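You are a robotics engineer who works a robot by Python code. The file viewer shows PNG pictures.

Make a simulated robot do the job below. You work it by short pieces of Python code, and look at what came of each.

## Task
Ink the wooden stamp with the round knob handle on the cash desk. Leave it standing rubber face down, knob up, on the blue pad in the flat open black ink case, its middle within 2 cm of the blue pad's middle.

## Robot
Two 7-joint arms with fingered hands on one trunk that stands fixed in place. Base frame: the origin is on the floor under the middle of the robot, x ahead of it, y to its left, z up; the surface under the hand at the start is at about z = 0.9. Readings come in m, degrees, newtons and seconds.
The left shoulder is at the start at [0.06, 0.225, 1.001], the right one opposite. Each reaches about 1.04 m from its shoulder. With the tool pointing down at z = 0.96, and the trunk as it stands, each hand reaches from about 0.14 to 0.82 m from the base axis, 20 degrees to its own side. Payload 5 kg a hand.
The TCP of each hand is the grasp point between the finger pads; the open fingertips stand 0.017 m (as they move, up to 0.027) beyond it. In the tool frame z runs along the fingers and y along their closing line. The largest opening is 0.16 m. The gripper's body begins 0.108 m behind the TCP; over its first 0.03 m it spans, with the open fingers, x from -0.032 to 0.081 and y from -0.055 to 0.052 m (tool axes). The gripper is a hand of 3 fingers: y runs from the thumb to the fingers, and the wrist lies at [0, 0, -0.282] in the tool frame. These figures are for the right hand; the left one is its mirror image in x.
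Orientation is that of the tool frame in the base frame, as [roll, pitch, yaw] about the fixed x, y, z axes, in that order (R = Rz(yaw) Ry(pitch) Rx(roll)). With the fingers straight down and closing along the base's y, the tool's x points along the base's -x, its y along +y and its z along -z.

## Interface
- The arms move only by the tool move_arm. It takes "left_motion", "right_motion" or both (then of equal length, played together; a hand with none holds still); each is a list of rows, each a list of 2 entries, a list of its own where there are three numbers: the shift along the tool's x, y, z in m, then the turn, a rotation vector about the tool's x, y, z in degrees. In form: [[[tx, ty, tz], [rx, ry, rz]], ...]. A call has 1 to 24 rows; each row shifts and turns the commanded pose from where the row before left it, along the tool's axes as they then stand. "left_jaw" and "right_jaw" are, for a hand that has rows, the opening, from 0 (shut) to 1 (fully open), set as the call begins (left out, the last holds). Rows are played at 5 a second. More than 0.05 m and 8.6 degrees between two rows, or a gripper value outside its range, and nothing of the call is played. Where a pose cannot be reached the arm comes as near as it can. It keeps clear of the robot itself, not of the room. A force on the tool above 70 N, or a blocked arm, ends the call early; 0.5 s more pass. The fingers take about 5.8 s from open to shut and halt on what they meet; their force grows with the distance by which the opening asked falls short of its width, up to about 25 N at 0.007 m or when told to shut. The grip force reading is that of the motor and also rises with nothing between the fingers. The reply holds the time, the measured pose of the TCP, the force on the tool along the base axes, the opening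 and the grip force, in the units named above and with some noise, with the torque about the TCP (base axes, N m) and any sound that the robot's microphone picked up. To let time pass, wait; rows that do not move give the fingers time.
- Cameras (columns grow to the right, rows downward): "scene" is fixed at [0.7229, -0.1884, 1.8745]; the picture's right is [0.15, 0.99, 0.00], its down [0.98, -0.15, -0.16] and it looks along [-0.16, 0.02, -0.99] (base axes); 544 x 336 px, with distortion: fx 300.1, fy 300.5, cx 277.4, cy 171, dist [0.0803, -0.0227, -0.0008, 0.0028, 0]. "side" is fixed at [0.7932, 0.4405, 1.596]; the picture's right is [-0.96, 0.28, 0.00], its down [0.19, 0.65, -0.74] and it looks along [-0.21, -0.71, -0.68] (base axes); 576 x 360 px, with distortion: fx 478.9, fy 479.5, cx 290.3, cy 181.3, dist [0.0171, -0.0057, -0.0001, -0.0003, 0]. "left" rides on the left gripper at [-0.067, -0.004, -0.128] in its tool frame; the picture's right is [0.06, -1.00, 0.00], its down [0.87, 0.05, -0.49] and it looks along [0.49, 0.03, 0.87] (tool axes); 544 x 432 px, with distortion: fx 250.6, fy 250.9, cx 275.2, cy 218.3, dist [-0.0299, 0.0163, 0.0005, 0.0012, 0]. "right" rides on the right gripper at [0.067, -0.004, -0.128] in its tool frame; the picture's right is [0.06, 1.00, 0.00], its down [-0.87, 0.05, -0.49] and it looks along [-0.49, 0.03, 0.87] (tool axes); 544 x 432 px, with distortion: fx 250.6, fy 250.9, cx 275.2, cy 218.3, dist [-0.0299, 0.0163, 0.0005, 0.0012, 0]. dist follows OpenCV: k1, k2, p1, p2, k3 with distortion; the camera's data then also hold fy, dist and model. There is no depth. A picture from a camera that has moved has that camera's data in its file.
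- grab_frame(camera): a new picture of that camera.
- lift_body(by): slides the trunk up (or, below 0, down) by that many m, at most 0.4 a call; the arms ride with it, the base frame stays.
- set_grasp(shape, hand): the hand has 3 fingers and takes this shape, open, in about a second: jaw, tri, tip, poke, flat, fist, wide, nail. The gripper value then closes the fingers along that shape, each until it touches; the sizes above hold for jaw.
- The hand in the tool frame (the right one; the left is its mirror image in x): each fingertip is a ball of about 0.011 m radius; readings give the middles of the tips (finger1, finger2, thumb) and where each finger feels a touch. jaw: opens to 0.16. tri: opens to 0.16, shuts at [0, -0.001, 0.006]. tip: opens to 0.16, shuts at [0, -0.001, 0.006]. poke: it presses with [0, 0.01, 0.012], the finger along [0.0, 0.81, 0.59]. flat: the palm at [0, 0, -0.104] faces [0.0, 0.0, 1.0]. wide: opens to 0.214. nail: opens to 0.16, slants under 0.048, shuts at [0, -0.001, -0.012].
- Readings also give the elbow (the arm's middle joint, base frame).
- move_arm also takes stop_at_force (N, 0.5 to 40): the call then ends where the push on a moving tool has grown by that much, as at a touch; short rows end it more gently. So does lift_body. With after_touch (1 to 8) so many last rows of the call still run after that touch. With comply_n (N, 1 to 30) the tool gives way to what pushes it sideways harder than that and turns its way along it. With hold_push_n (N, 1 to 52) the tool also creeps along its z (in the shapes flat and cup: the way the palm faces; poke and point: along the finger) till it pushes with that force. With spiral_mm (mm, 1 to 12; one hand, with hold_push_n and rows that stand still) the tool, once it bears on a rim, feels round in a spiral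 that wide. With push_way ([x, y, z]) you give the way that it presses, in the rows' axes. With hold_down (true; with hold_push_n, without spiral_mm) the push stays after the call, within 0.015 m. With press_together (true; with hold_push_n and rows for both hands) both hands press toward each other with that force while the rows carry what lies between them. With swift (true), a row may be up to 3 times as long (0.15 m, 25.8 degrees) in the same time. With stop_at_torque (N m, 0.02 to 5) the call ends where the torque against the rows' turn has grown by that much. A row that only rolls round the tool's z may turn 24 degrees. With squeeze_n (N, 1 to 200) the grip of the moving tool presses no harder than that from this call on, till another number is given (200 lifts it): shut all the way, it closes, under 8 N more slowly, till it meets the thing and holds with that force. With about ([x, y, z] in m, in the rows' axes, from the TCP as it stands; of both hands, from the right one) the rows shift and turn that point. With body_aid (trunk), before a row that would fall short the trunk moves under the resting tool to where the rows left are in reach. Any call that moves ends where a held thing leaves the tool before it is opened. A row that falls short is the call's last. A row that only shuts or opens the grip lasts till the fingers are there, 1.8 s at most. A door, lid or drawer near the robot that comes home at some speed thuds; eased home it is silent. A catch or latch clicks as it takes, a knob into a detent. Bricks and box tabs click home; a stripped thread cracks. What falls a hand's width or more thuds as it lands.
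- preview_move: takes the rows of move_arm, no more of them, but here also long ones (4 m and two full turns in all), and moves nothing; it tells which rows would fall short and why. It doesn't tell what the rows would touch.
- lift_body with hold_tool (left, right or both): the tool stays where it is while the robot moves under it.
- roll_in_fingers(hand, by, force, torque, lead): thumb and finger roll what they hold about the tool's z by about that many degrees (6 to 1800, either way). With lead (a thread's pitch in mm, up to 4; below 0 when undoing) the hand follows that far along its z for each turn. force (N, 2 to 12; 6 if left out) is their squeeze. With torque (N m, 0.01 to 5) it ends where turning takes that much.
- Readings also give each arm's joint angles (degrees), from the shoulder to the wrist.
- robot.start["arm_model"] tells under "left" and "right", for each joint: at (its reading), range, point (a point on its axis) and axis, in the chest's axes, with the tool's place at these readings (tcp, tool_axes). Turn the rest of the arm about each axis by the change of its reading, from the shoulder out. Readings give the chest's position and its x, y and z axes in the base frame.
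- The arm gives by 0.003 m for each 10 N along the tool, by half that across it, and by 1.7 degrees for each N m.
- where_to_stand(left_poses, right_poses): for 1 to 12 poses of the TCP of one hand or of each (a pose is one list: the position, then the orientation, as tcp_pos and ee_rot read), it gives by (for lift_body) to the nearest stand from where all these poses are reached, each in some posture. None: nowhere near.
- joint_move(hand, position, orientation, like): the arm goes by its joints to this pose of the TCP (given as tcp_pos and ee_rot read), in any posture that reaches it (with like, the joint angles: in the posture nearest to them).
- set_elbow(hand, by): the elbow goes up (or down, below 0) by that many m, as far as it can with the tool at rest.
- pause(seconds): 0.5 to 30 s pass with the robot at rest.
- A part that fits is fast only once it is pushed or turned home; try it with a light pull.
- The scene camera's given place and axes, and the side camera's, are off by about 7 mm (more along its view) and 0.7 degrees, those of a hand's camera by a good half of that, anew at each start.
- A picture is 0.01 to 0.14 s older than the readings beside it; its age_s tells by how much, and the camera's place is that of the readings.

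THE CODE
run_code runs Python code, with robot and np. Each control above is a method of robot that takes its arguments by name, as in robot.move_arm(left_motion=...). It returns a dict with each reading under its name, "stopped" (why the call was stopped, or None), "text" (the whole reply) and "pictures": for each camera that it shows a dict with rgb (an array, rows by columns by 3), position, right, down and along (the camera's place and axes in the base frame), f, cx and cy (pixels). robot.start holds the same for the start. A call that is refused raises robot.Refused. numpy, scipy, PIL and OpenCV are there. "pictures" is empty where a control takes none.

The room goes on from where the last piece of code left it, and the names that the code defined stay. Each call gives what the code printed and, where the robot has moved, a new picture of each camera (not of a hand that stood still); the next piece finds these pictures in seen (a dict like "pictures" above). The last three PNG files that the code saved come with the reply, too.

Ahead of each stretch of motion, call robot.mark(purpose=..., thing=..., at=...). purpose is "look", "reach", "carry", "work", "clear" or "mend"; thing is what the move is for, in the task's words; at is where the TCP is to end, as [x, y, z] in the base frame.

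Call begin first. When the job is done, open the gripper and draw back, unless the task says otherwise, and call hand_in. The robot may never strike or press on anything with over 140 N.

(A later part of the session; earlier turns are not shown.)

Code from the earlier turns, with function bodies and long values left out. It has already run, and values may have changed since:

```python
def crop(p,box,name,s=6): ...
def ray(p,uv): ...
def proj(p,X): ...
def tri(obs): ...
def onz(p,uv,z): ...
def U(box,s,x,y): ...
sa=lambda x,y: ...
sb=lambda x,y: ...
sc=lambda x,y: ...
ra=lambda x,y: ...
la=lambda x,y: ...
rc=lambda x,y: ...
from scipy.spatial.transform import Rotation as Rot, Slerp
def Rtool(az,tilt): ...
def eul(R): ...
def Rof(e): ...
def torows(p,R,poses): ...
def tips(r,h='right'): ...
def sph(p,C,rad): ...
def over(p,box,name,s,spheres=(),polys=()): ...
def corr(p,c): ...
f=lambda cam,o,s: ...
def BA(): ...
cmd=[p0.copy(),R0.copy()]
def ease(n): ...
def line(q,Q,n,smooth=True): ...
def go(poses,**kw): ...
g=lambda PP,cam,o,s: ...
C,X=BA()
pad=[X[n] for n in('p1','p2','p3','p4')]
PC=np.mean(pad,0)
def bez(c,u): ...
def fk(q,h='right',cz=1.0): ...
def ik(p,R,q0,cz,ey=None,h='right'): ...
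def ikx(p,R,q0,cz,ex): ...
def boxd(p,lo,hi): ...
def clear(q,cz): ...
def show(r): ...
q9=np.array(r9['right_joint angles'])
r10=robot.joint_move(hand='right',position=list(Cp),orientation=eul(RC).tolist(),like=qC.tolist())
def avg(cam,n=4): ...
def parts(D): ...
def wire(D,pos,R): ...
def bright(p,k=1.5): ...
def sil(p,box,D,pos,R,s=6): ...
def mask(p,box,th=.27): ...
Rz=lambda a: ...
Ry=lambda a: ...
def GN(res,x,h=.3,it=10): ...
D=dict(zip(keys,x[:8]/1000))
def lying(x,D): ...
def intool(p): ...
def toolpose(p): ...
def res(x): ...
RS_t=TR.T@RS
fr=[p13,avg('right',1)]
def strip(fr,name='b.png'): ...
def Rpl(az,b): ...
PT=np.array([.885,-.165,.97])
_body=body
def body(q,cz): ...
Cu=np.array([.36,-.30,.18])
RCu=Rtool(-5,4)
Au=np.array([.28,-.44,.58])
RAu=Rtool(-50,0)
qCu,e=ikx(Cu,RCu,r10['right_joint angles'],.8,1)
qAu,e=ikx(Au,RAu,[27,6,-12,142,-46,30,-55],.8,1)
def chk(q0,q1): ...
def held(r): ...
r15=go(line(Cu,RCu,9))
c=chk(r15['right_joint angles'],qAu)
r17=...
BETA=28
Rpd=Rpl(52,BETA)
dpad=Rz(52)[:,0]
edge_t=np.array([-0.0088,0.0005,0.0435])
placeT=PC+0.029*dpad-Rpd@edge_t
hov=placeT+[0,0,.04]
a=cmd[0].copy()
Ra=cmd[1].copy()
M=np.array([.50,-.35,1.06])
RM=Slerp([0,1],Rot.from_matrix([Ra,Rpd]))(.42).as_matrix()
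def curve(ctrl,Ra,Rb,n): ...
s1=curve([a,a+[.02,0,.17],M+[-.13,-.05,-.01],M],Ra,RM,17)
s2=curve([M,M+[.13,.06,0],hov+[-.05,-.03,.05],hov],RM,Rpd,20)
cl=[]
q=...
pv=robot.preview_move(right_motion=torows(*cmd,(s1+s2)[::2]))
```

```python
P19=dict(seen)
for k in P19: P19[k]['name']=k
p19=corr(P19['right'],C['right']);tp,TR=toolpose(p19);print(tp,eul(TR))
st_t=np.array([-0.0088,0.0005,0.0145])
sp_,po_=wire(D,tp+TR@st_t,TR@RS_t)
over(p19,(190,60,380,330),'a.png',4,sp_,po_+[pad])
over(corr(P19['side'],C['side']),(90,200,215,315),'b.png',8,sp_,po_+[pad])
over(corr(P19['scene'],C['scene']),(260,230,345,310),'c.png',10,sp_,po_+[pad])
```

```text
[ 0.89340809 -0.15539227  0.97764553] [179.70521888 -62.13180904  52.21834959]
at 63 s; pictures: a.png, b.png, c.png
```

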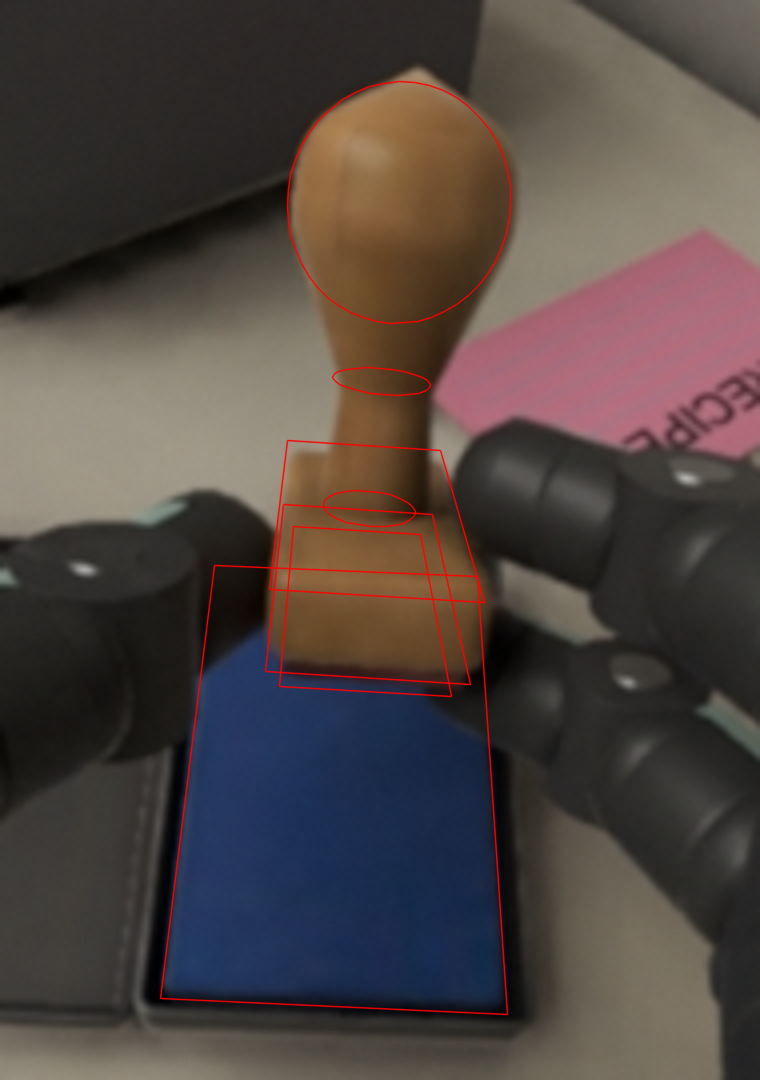

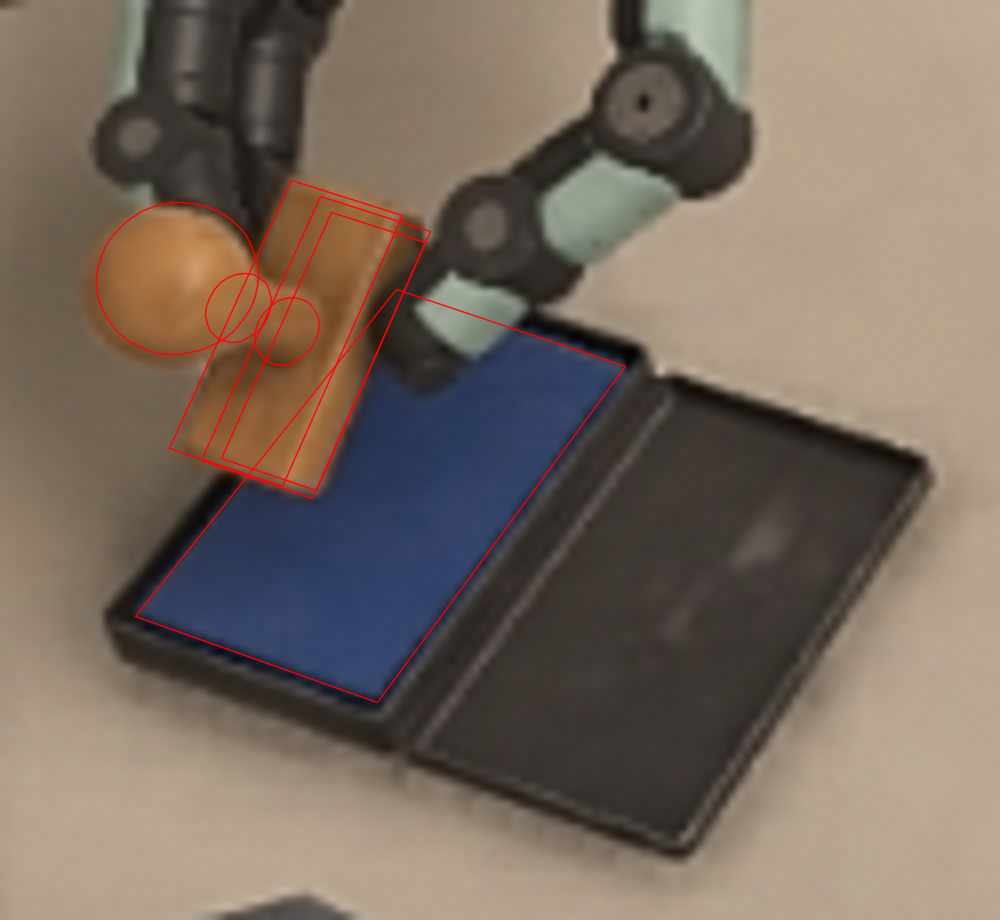

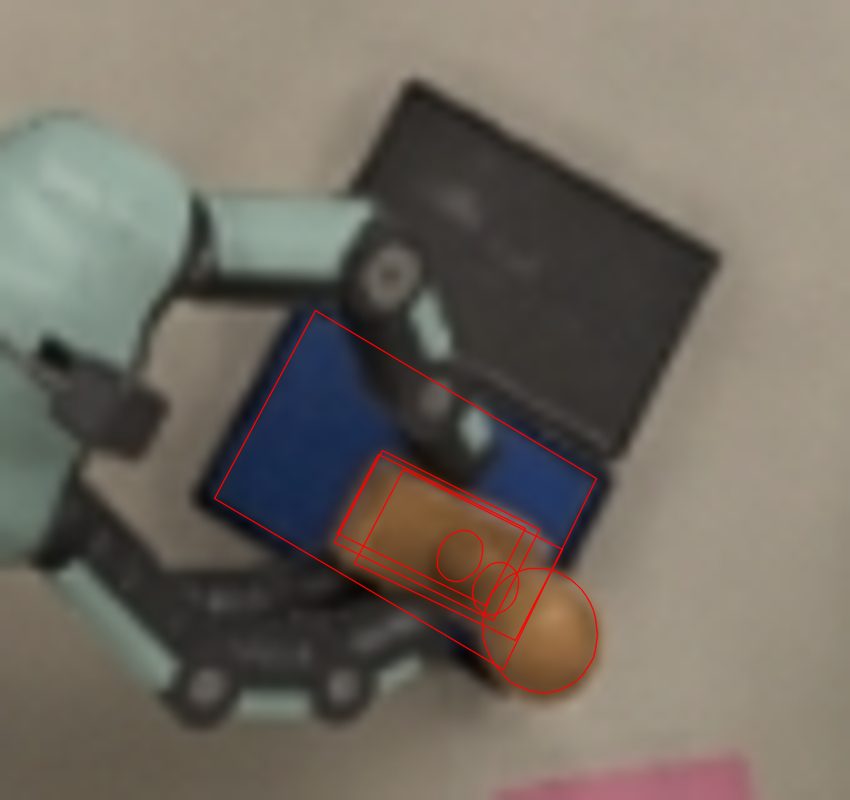

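```python
steps=[.005]*6+[.003,.002]+[.001]*8
poses=[(cmd[0]-[0,0,z],Rpd) for z in np.cumsum(steps)]
robot.mark(purpose='carry',thing='wooden stamp with the round knob handle',at=placeT.tolist())
r20=go(poses,stop_at_force=1.5)
p20=avg('right',1);s20=avg('side',2)
tp,TR=toolpose(p20);print(tp)
sp_,po_=wire(D,tp+TR@st_t,TR@RS_t)
over(bright(p20),(190,60,400,330),'a.png',4,sp_,po_[:1]+[pad])
crop(s20,(90,200,215,315),'b.png',8)
```

```text
t: 66.1
right_tcp_pos: [0.8928, -0.1562, 0.9418]
right_ee_rot: [179.4, -62.3, 52.3]
right_ft_force: [0.1, 0.1, 1.1]
right_ft_torque: [-0.02, -0.04, 0.0]
right_opening: 0.023
right_grasp_force: 5.4
right_shape: jaw
right_fingertips: [[0.0152, 0.0218, 0.0074], [-0.0153, 0.0201, 0.0057], [0.0006, -0.0245, 0.0042]]
right_touch: [[0.0091, 0.0157, 0.0067], [-0.0097, 0.0148, 0.0072], [-0.0006, -0.013, 0.0049]]
right_joint angles: [11.8, 53.2, 8.1, 59.4, 30.4, 50.6, -17.2]
right_elbow: [0.3998, -0.3579, 1.1754]
right joints allow a turn about the tool's z of: [210.0, -190.0]
trunk travel left (down, up): [-0.389, 0.201]
chest position: [-0.0006, -0.0009, 0.9995]
chest axes: [[1.0, 0.0, -0.0001], [0.0, 1.0, 0.0001], [0.0001, -0.0001, 1.0]]
stopped in row 13 (right hand): the force on the tool changed by as much as was asked; the commanded pose now lies on the row's line, as far along as the tool got
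cmd [ 0.8928 -0.1562  0.9418] [179.4 -62.3  52.3]
[ 0.89348181 -0.15628126  0.94006626]
at 66 s; pictures: scene, right, side, a.png, b.png
```

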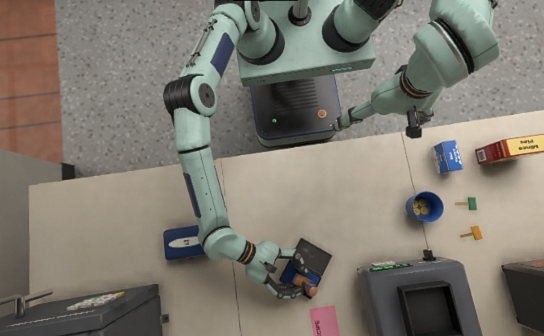

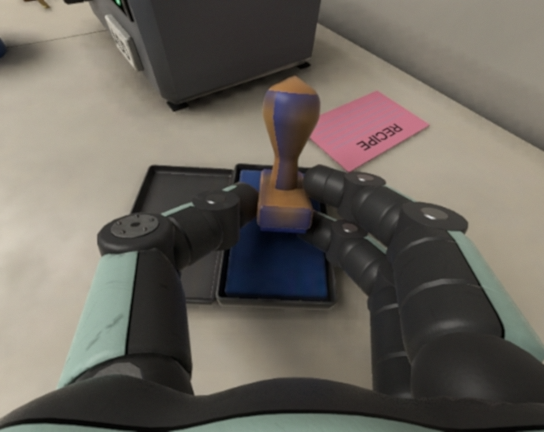

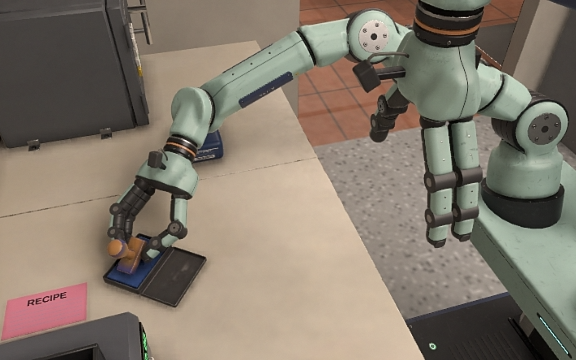

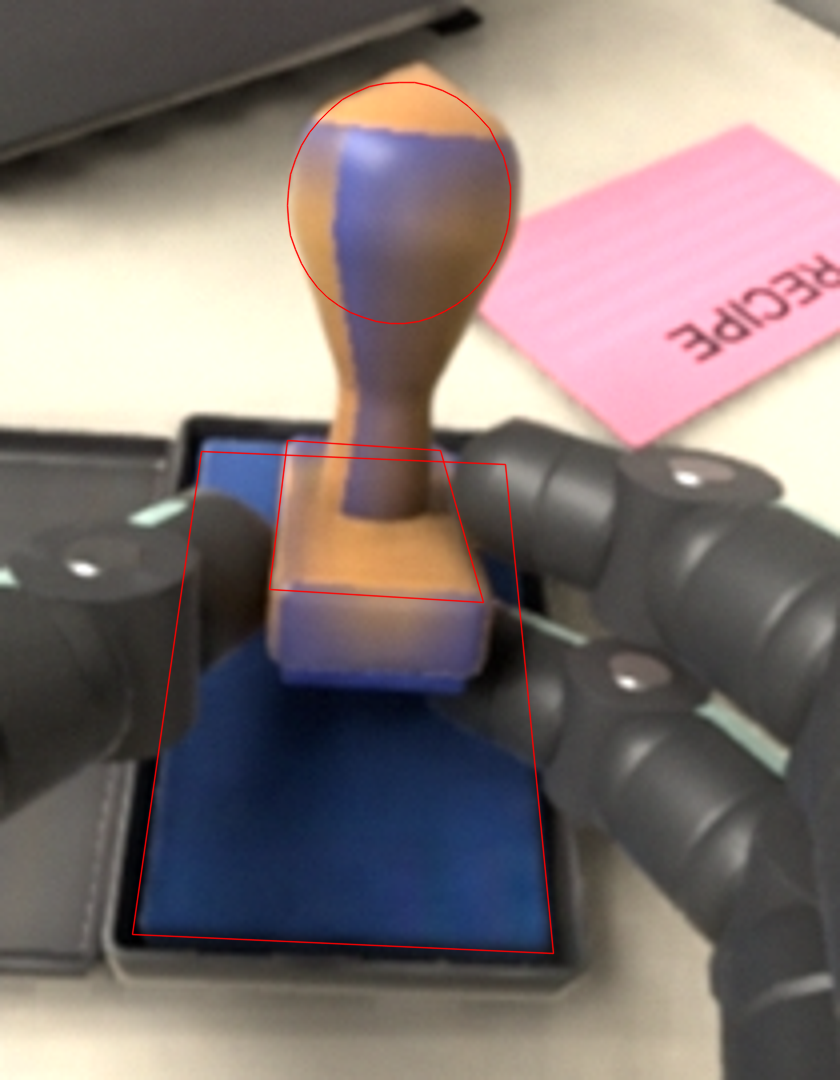

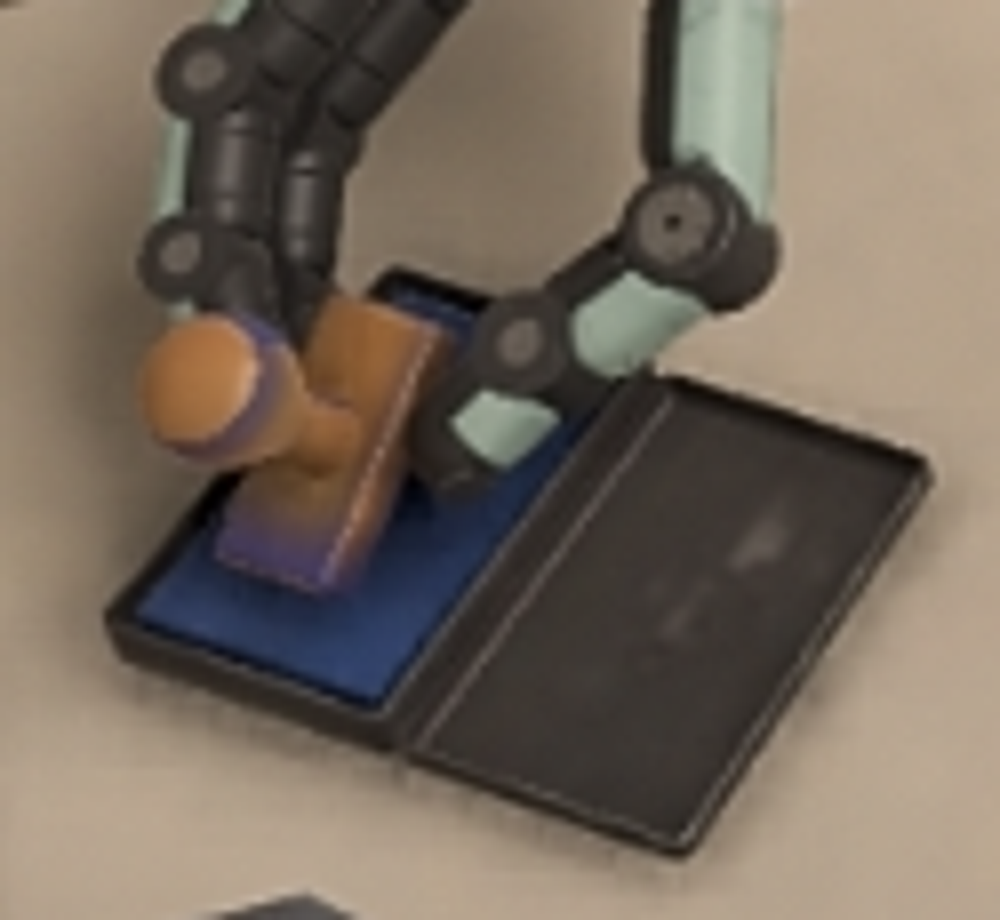

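```python
robot.mark(purpose='clear',thing='wooden stamp with the round knob handle',at=(cmd[0]+[0,0,.002]).tolist())
a=cmd[0].copy();Rr=cmd[1].copy()
r21=go([(a+[0,0,z],Rr) for z in(0,0,0,.001,.002,.002)],right_jaw=0.26)
p21=avg('right',1);s21=avg('side',2)
crop(bright(p21),(190,60,400,330),'a.png',4)
crop(s21,(90,200,215,315),'b.png',8)
```

```text
t: 68.5
right_tcp_pos: [0.8936, -0.1551, 0.9444]
right_ee_rot: [179.6, -62.1, 52.3]
right_ft_force: [-0.2, -0.2, 0.2]
right_ft_torque: [0.0, -0.02, 0.03]
right_opening: 0.0415
right_grasp_force: 0.0
right_shape: jaw
right_fingertips: [[0.0153, 0.0312, 0.0072], [-0.0148, 0.031, 0.0063], [-0.0002, -0.033, 0.0042]]
right_joint angles: [11.6, 53.1, 7.9, 59.2, 30.2, 50.8, -16.9]
right_elbow: [0.3976, -0.3564, 1.1755]
right joints allow a turn about the tool's z of: [210.0, -190.0]
trunk travel left (down, up): [-0.389, 0.201]
chest position: [-0.0006, -0.0009, 0.9995]
chest axes: [[1.0, 0.0, -0.0001], [0.0, 1.0, 0.0001], [0.0001, -0.0001, 1.0]]
cmd [ 0.8928 -0.1562  0.9438] [179.4 -62.3  52.3]
at 69 s; pictures: scene, right, side, a.png, b.png
```

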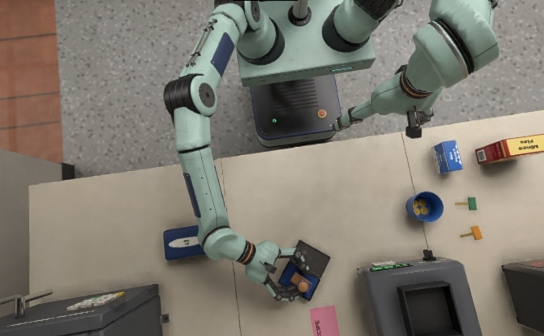

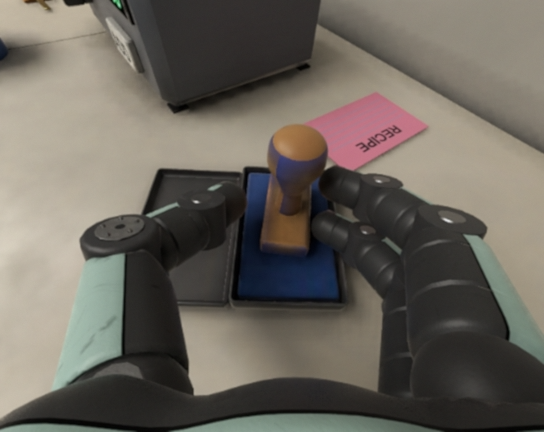

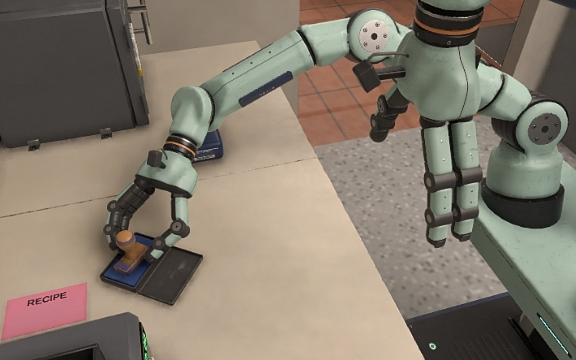

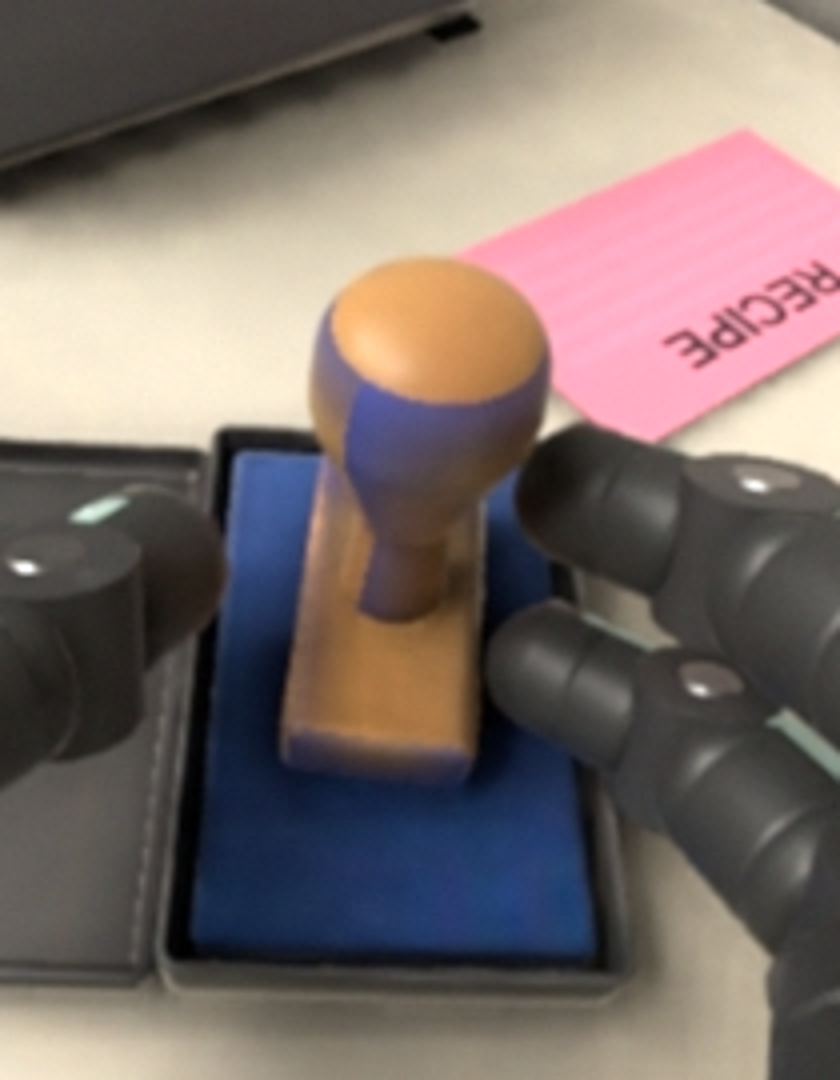

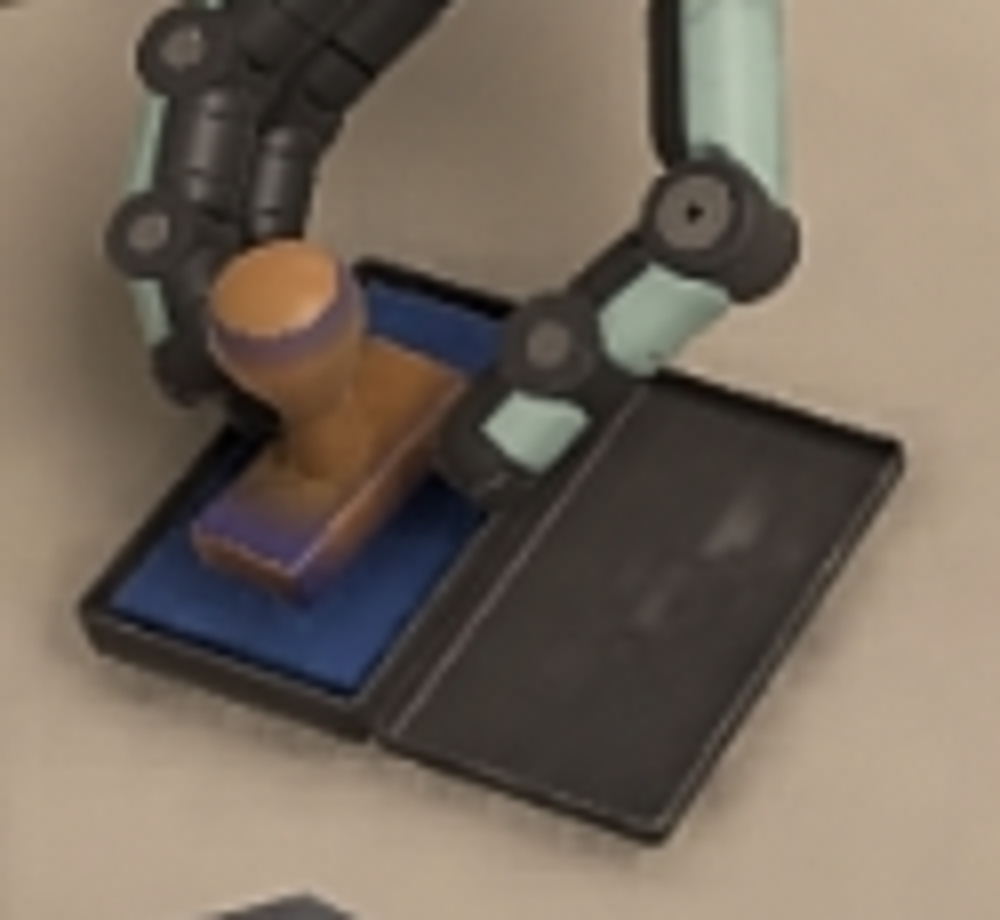

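```python
a=cmd[0].copy();Rr=cmd[1].copy()
b=a-0.035*Rr[:,2]+0.002*Rr[:,1]+[0,0,.008]
end=a-0.14*Rr[:,2]+[-.04,0,.07]
pv=robot.preview_move(right_motion=torows(*cmd,[(b,Rr),(end,Rr)]));print(pv['text'])
robot.mark(purpose='clear',thing='wooden stamp with the round knob handle',at=end.tolist())
r22=go(line(b,Rr,4,False))
if not r22['stopped']: r23=go(line(end,Rr,10),right_jaw=0.7)
sF=avg('side',3);cF=avg('scene',3);pF=avg('right',2)
crop(sF,(90,200,215,315),'b.png',8);crop(cF,(260,230,345,310),'c.png',10);crop(bright(pF),(210,140,350,290),'a.png',6)
```

```text
every row is in reach
right fingertips at the last pose, as now bent (base frame): [[0.81, -0.262, 1.09], [0.801, -0.274, 1.064], [0.754, -0.23, 1.077]]
t: 69.8
right_tcp_pos: [0.8761, -0.1813, 0.9676]
right_ee_rot: [179.7, -62.1, 52.2]
right_ft_force: [0.7, -0.3, -0.5]
right_ft_torque: [0.0, 0.03, 0.04]
right_opening: 0.0415
right_grasp_force: 0.2
right_shape: jaw
right_fingertips: [[0.0153, 0.0312, 0.0072], [-0.0148, 0.031, 0.0063], [-0.0002, -0.033, 0.0042]]
right_joint angles: [13.4, 48.8, 8.1, 62.5, 29.6, 52.8, -17.7]
right_elbow: [0.381, -0.3689, 1.196]
right joints allow a turn about the tool's z of: [210.0, -190.0]
trunk travel left (down, up): [-0.389, 0.201]
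chest position: [-0.0005, -0.001, 0.9995]
chest axes: [[1.0, 0.0, -0.0002], [0.0, 1.0, 0.0002], [0.0002, -0.0002, 1.0]]
cmd [ 0.8751 -0.1817  0.9681] [179.4 -62.3  52.3]
t: 72.2
right_tcp_pos: [0.7774, -0.2539, 1.0801]
right_ee_rot: [179.6, -62.2, 52.3]
right_ft_force: [1.1, -0.4, -0.2]
right_ft_torque: [-0.03, 0.0, 0.05]
right_opening: 0.1111
right_grasp_force: 0.1
right_shape: jaw
right_fingertips: [[0.0147, 0.0676, 0.0059], [-0.0151, 0.0657, 0.0069], [0.0007, -0.068, 0.0051]]
right_joint angles: [19.0, 29.2, 8.1, 76.4, 26.8, 61.7, -19.0]
right_elbow: [0.2788, -0.4032, 1.2894]
right joints allow a turn about the tool's z of: [210.0, -200.0]
trunk travel left (down, up): [-0.389, 0.201]
chest position: [-0.0006, -0.0009, 0.9995]
chest axes: [[1.0, 0.0, -0.0001], [0.0, 1.0, 0.0001], [0.0001, -0.0001, 1.0]]
cmd [ 0.7758 -0.2534  1.0789] [179.4 -62.3  52.3]
at 72 s; pictures: scene, right, side, b.png, c.png, a.png
```

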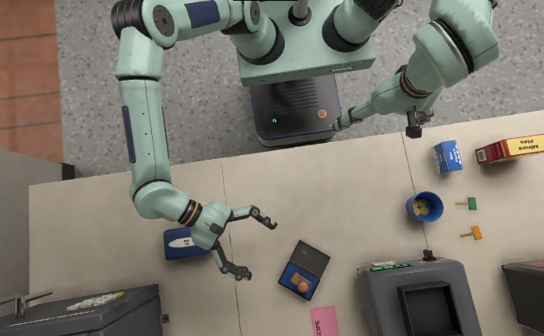

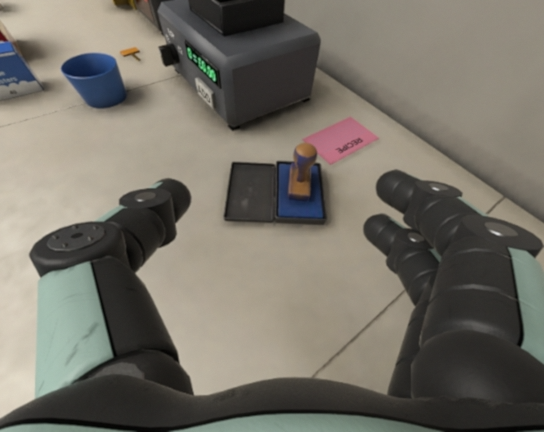

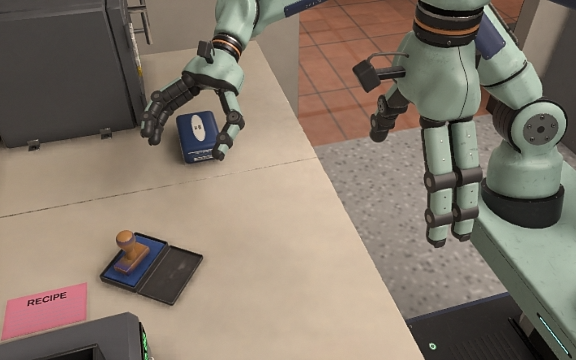

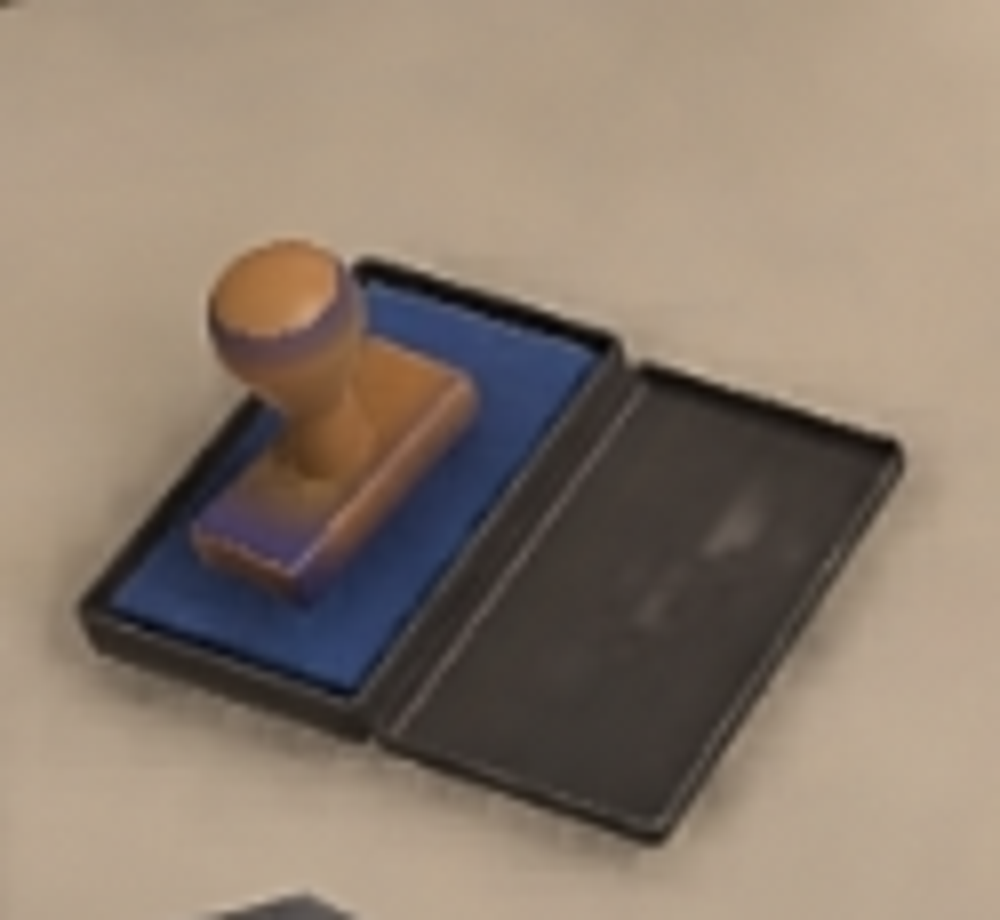

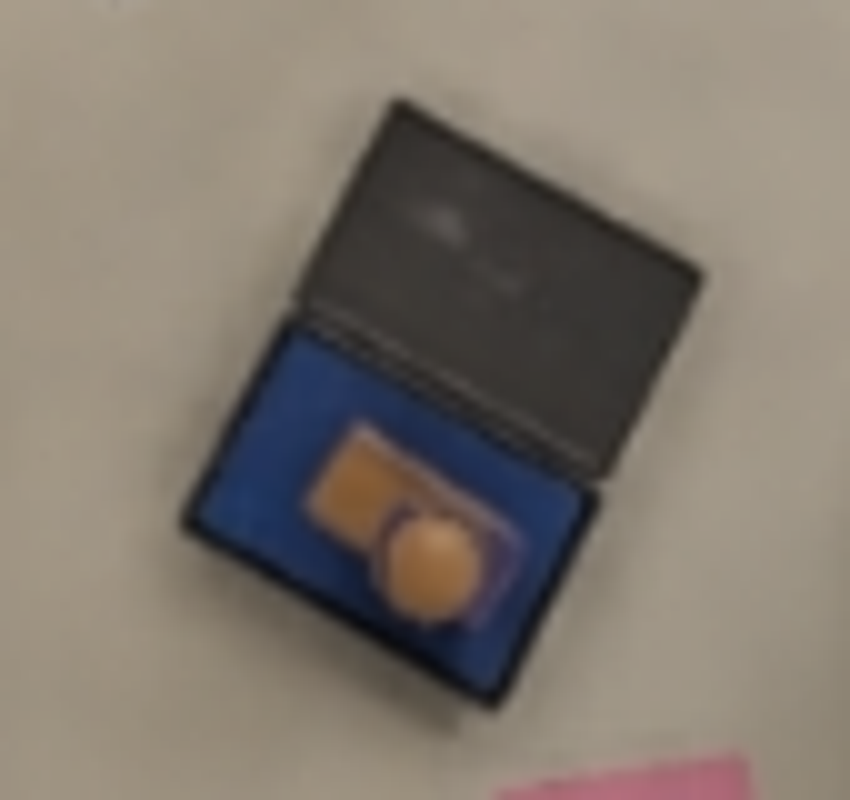

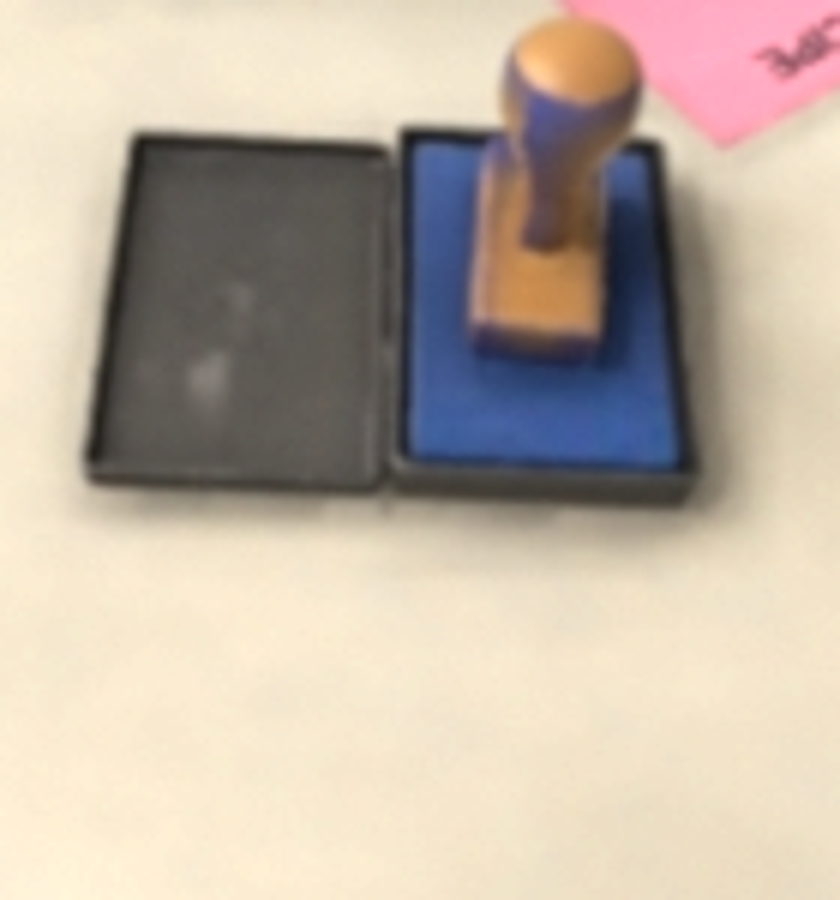

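```python
FF={'s':sF,'c':cF,'r':pF}
s_=g(FF,'s',(90,200),8);c_=g(FF,'c',(260,230),10);r_=g(FF,'r',(210,140),6)
pd=[tri(o)[0] for o in([s_(370,280),c_(200,520),r_(680,466)],[s_(598,352),c_(300,333),r_(412,457)],[s_(350,692),c_(582,500),r_(416,143)],[s_(108,603),c_(490,688),r_(648,153)])]
kn=tri([s_(287,318),c_(425,568),r_(571,88)])
pc=np.mean(pd,0);print(pc,kn,'offset',np.linalg.norm((kn[0]-pc)[:2]),'case moved',np.linalg.norm((pc-PC)[:2]))
```

```text
[ 0.901825 -0.1567    0.912125] (array([ 0.9053, -0.1513,  0.9734]), [0.0011, 0.0021, 0.0014]) offset 0.006421497099586602 case moved 0.006987793935074515
at 72 s; pictures: none, as the robot has not moved
```

Request:
hand_in()

```text
Handed in.
```

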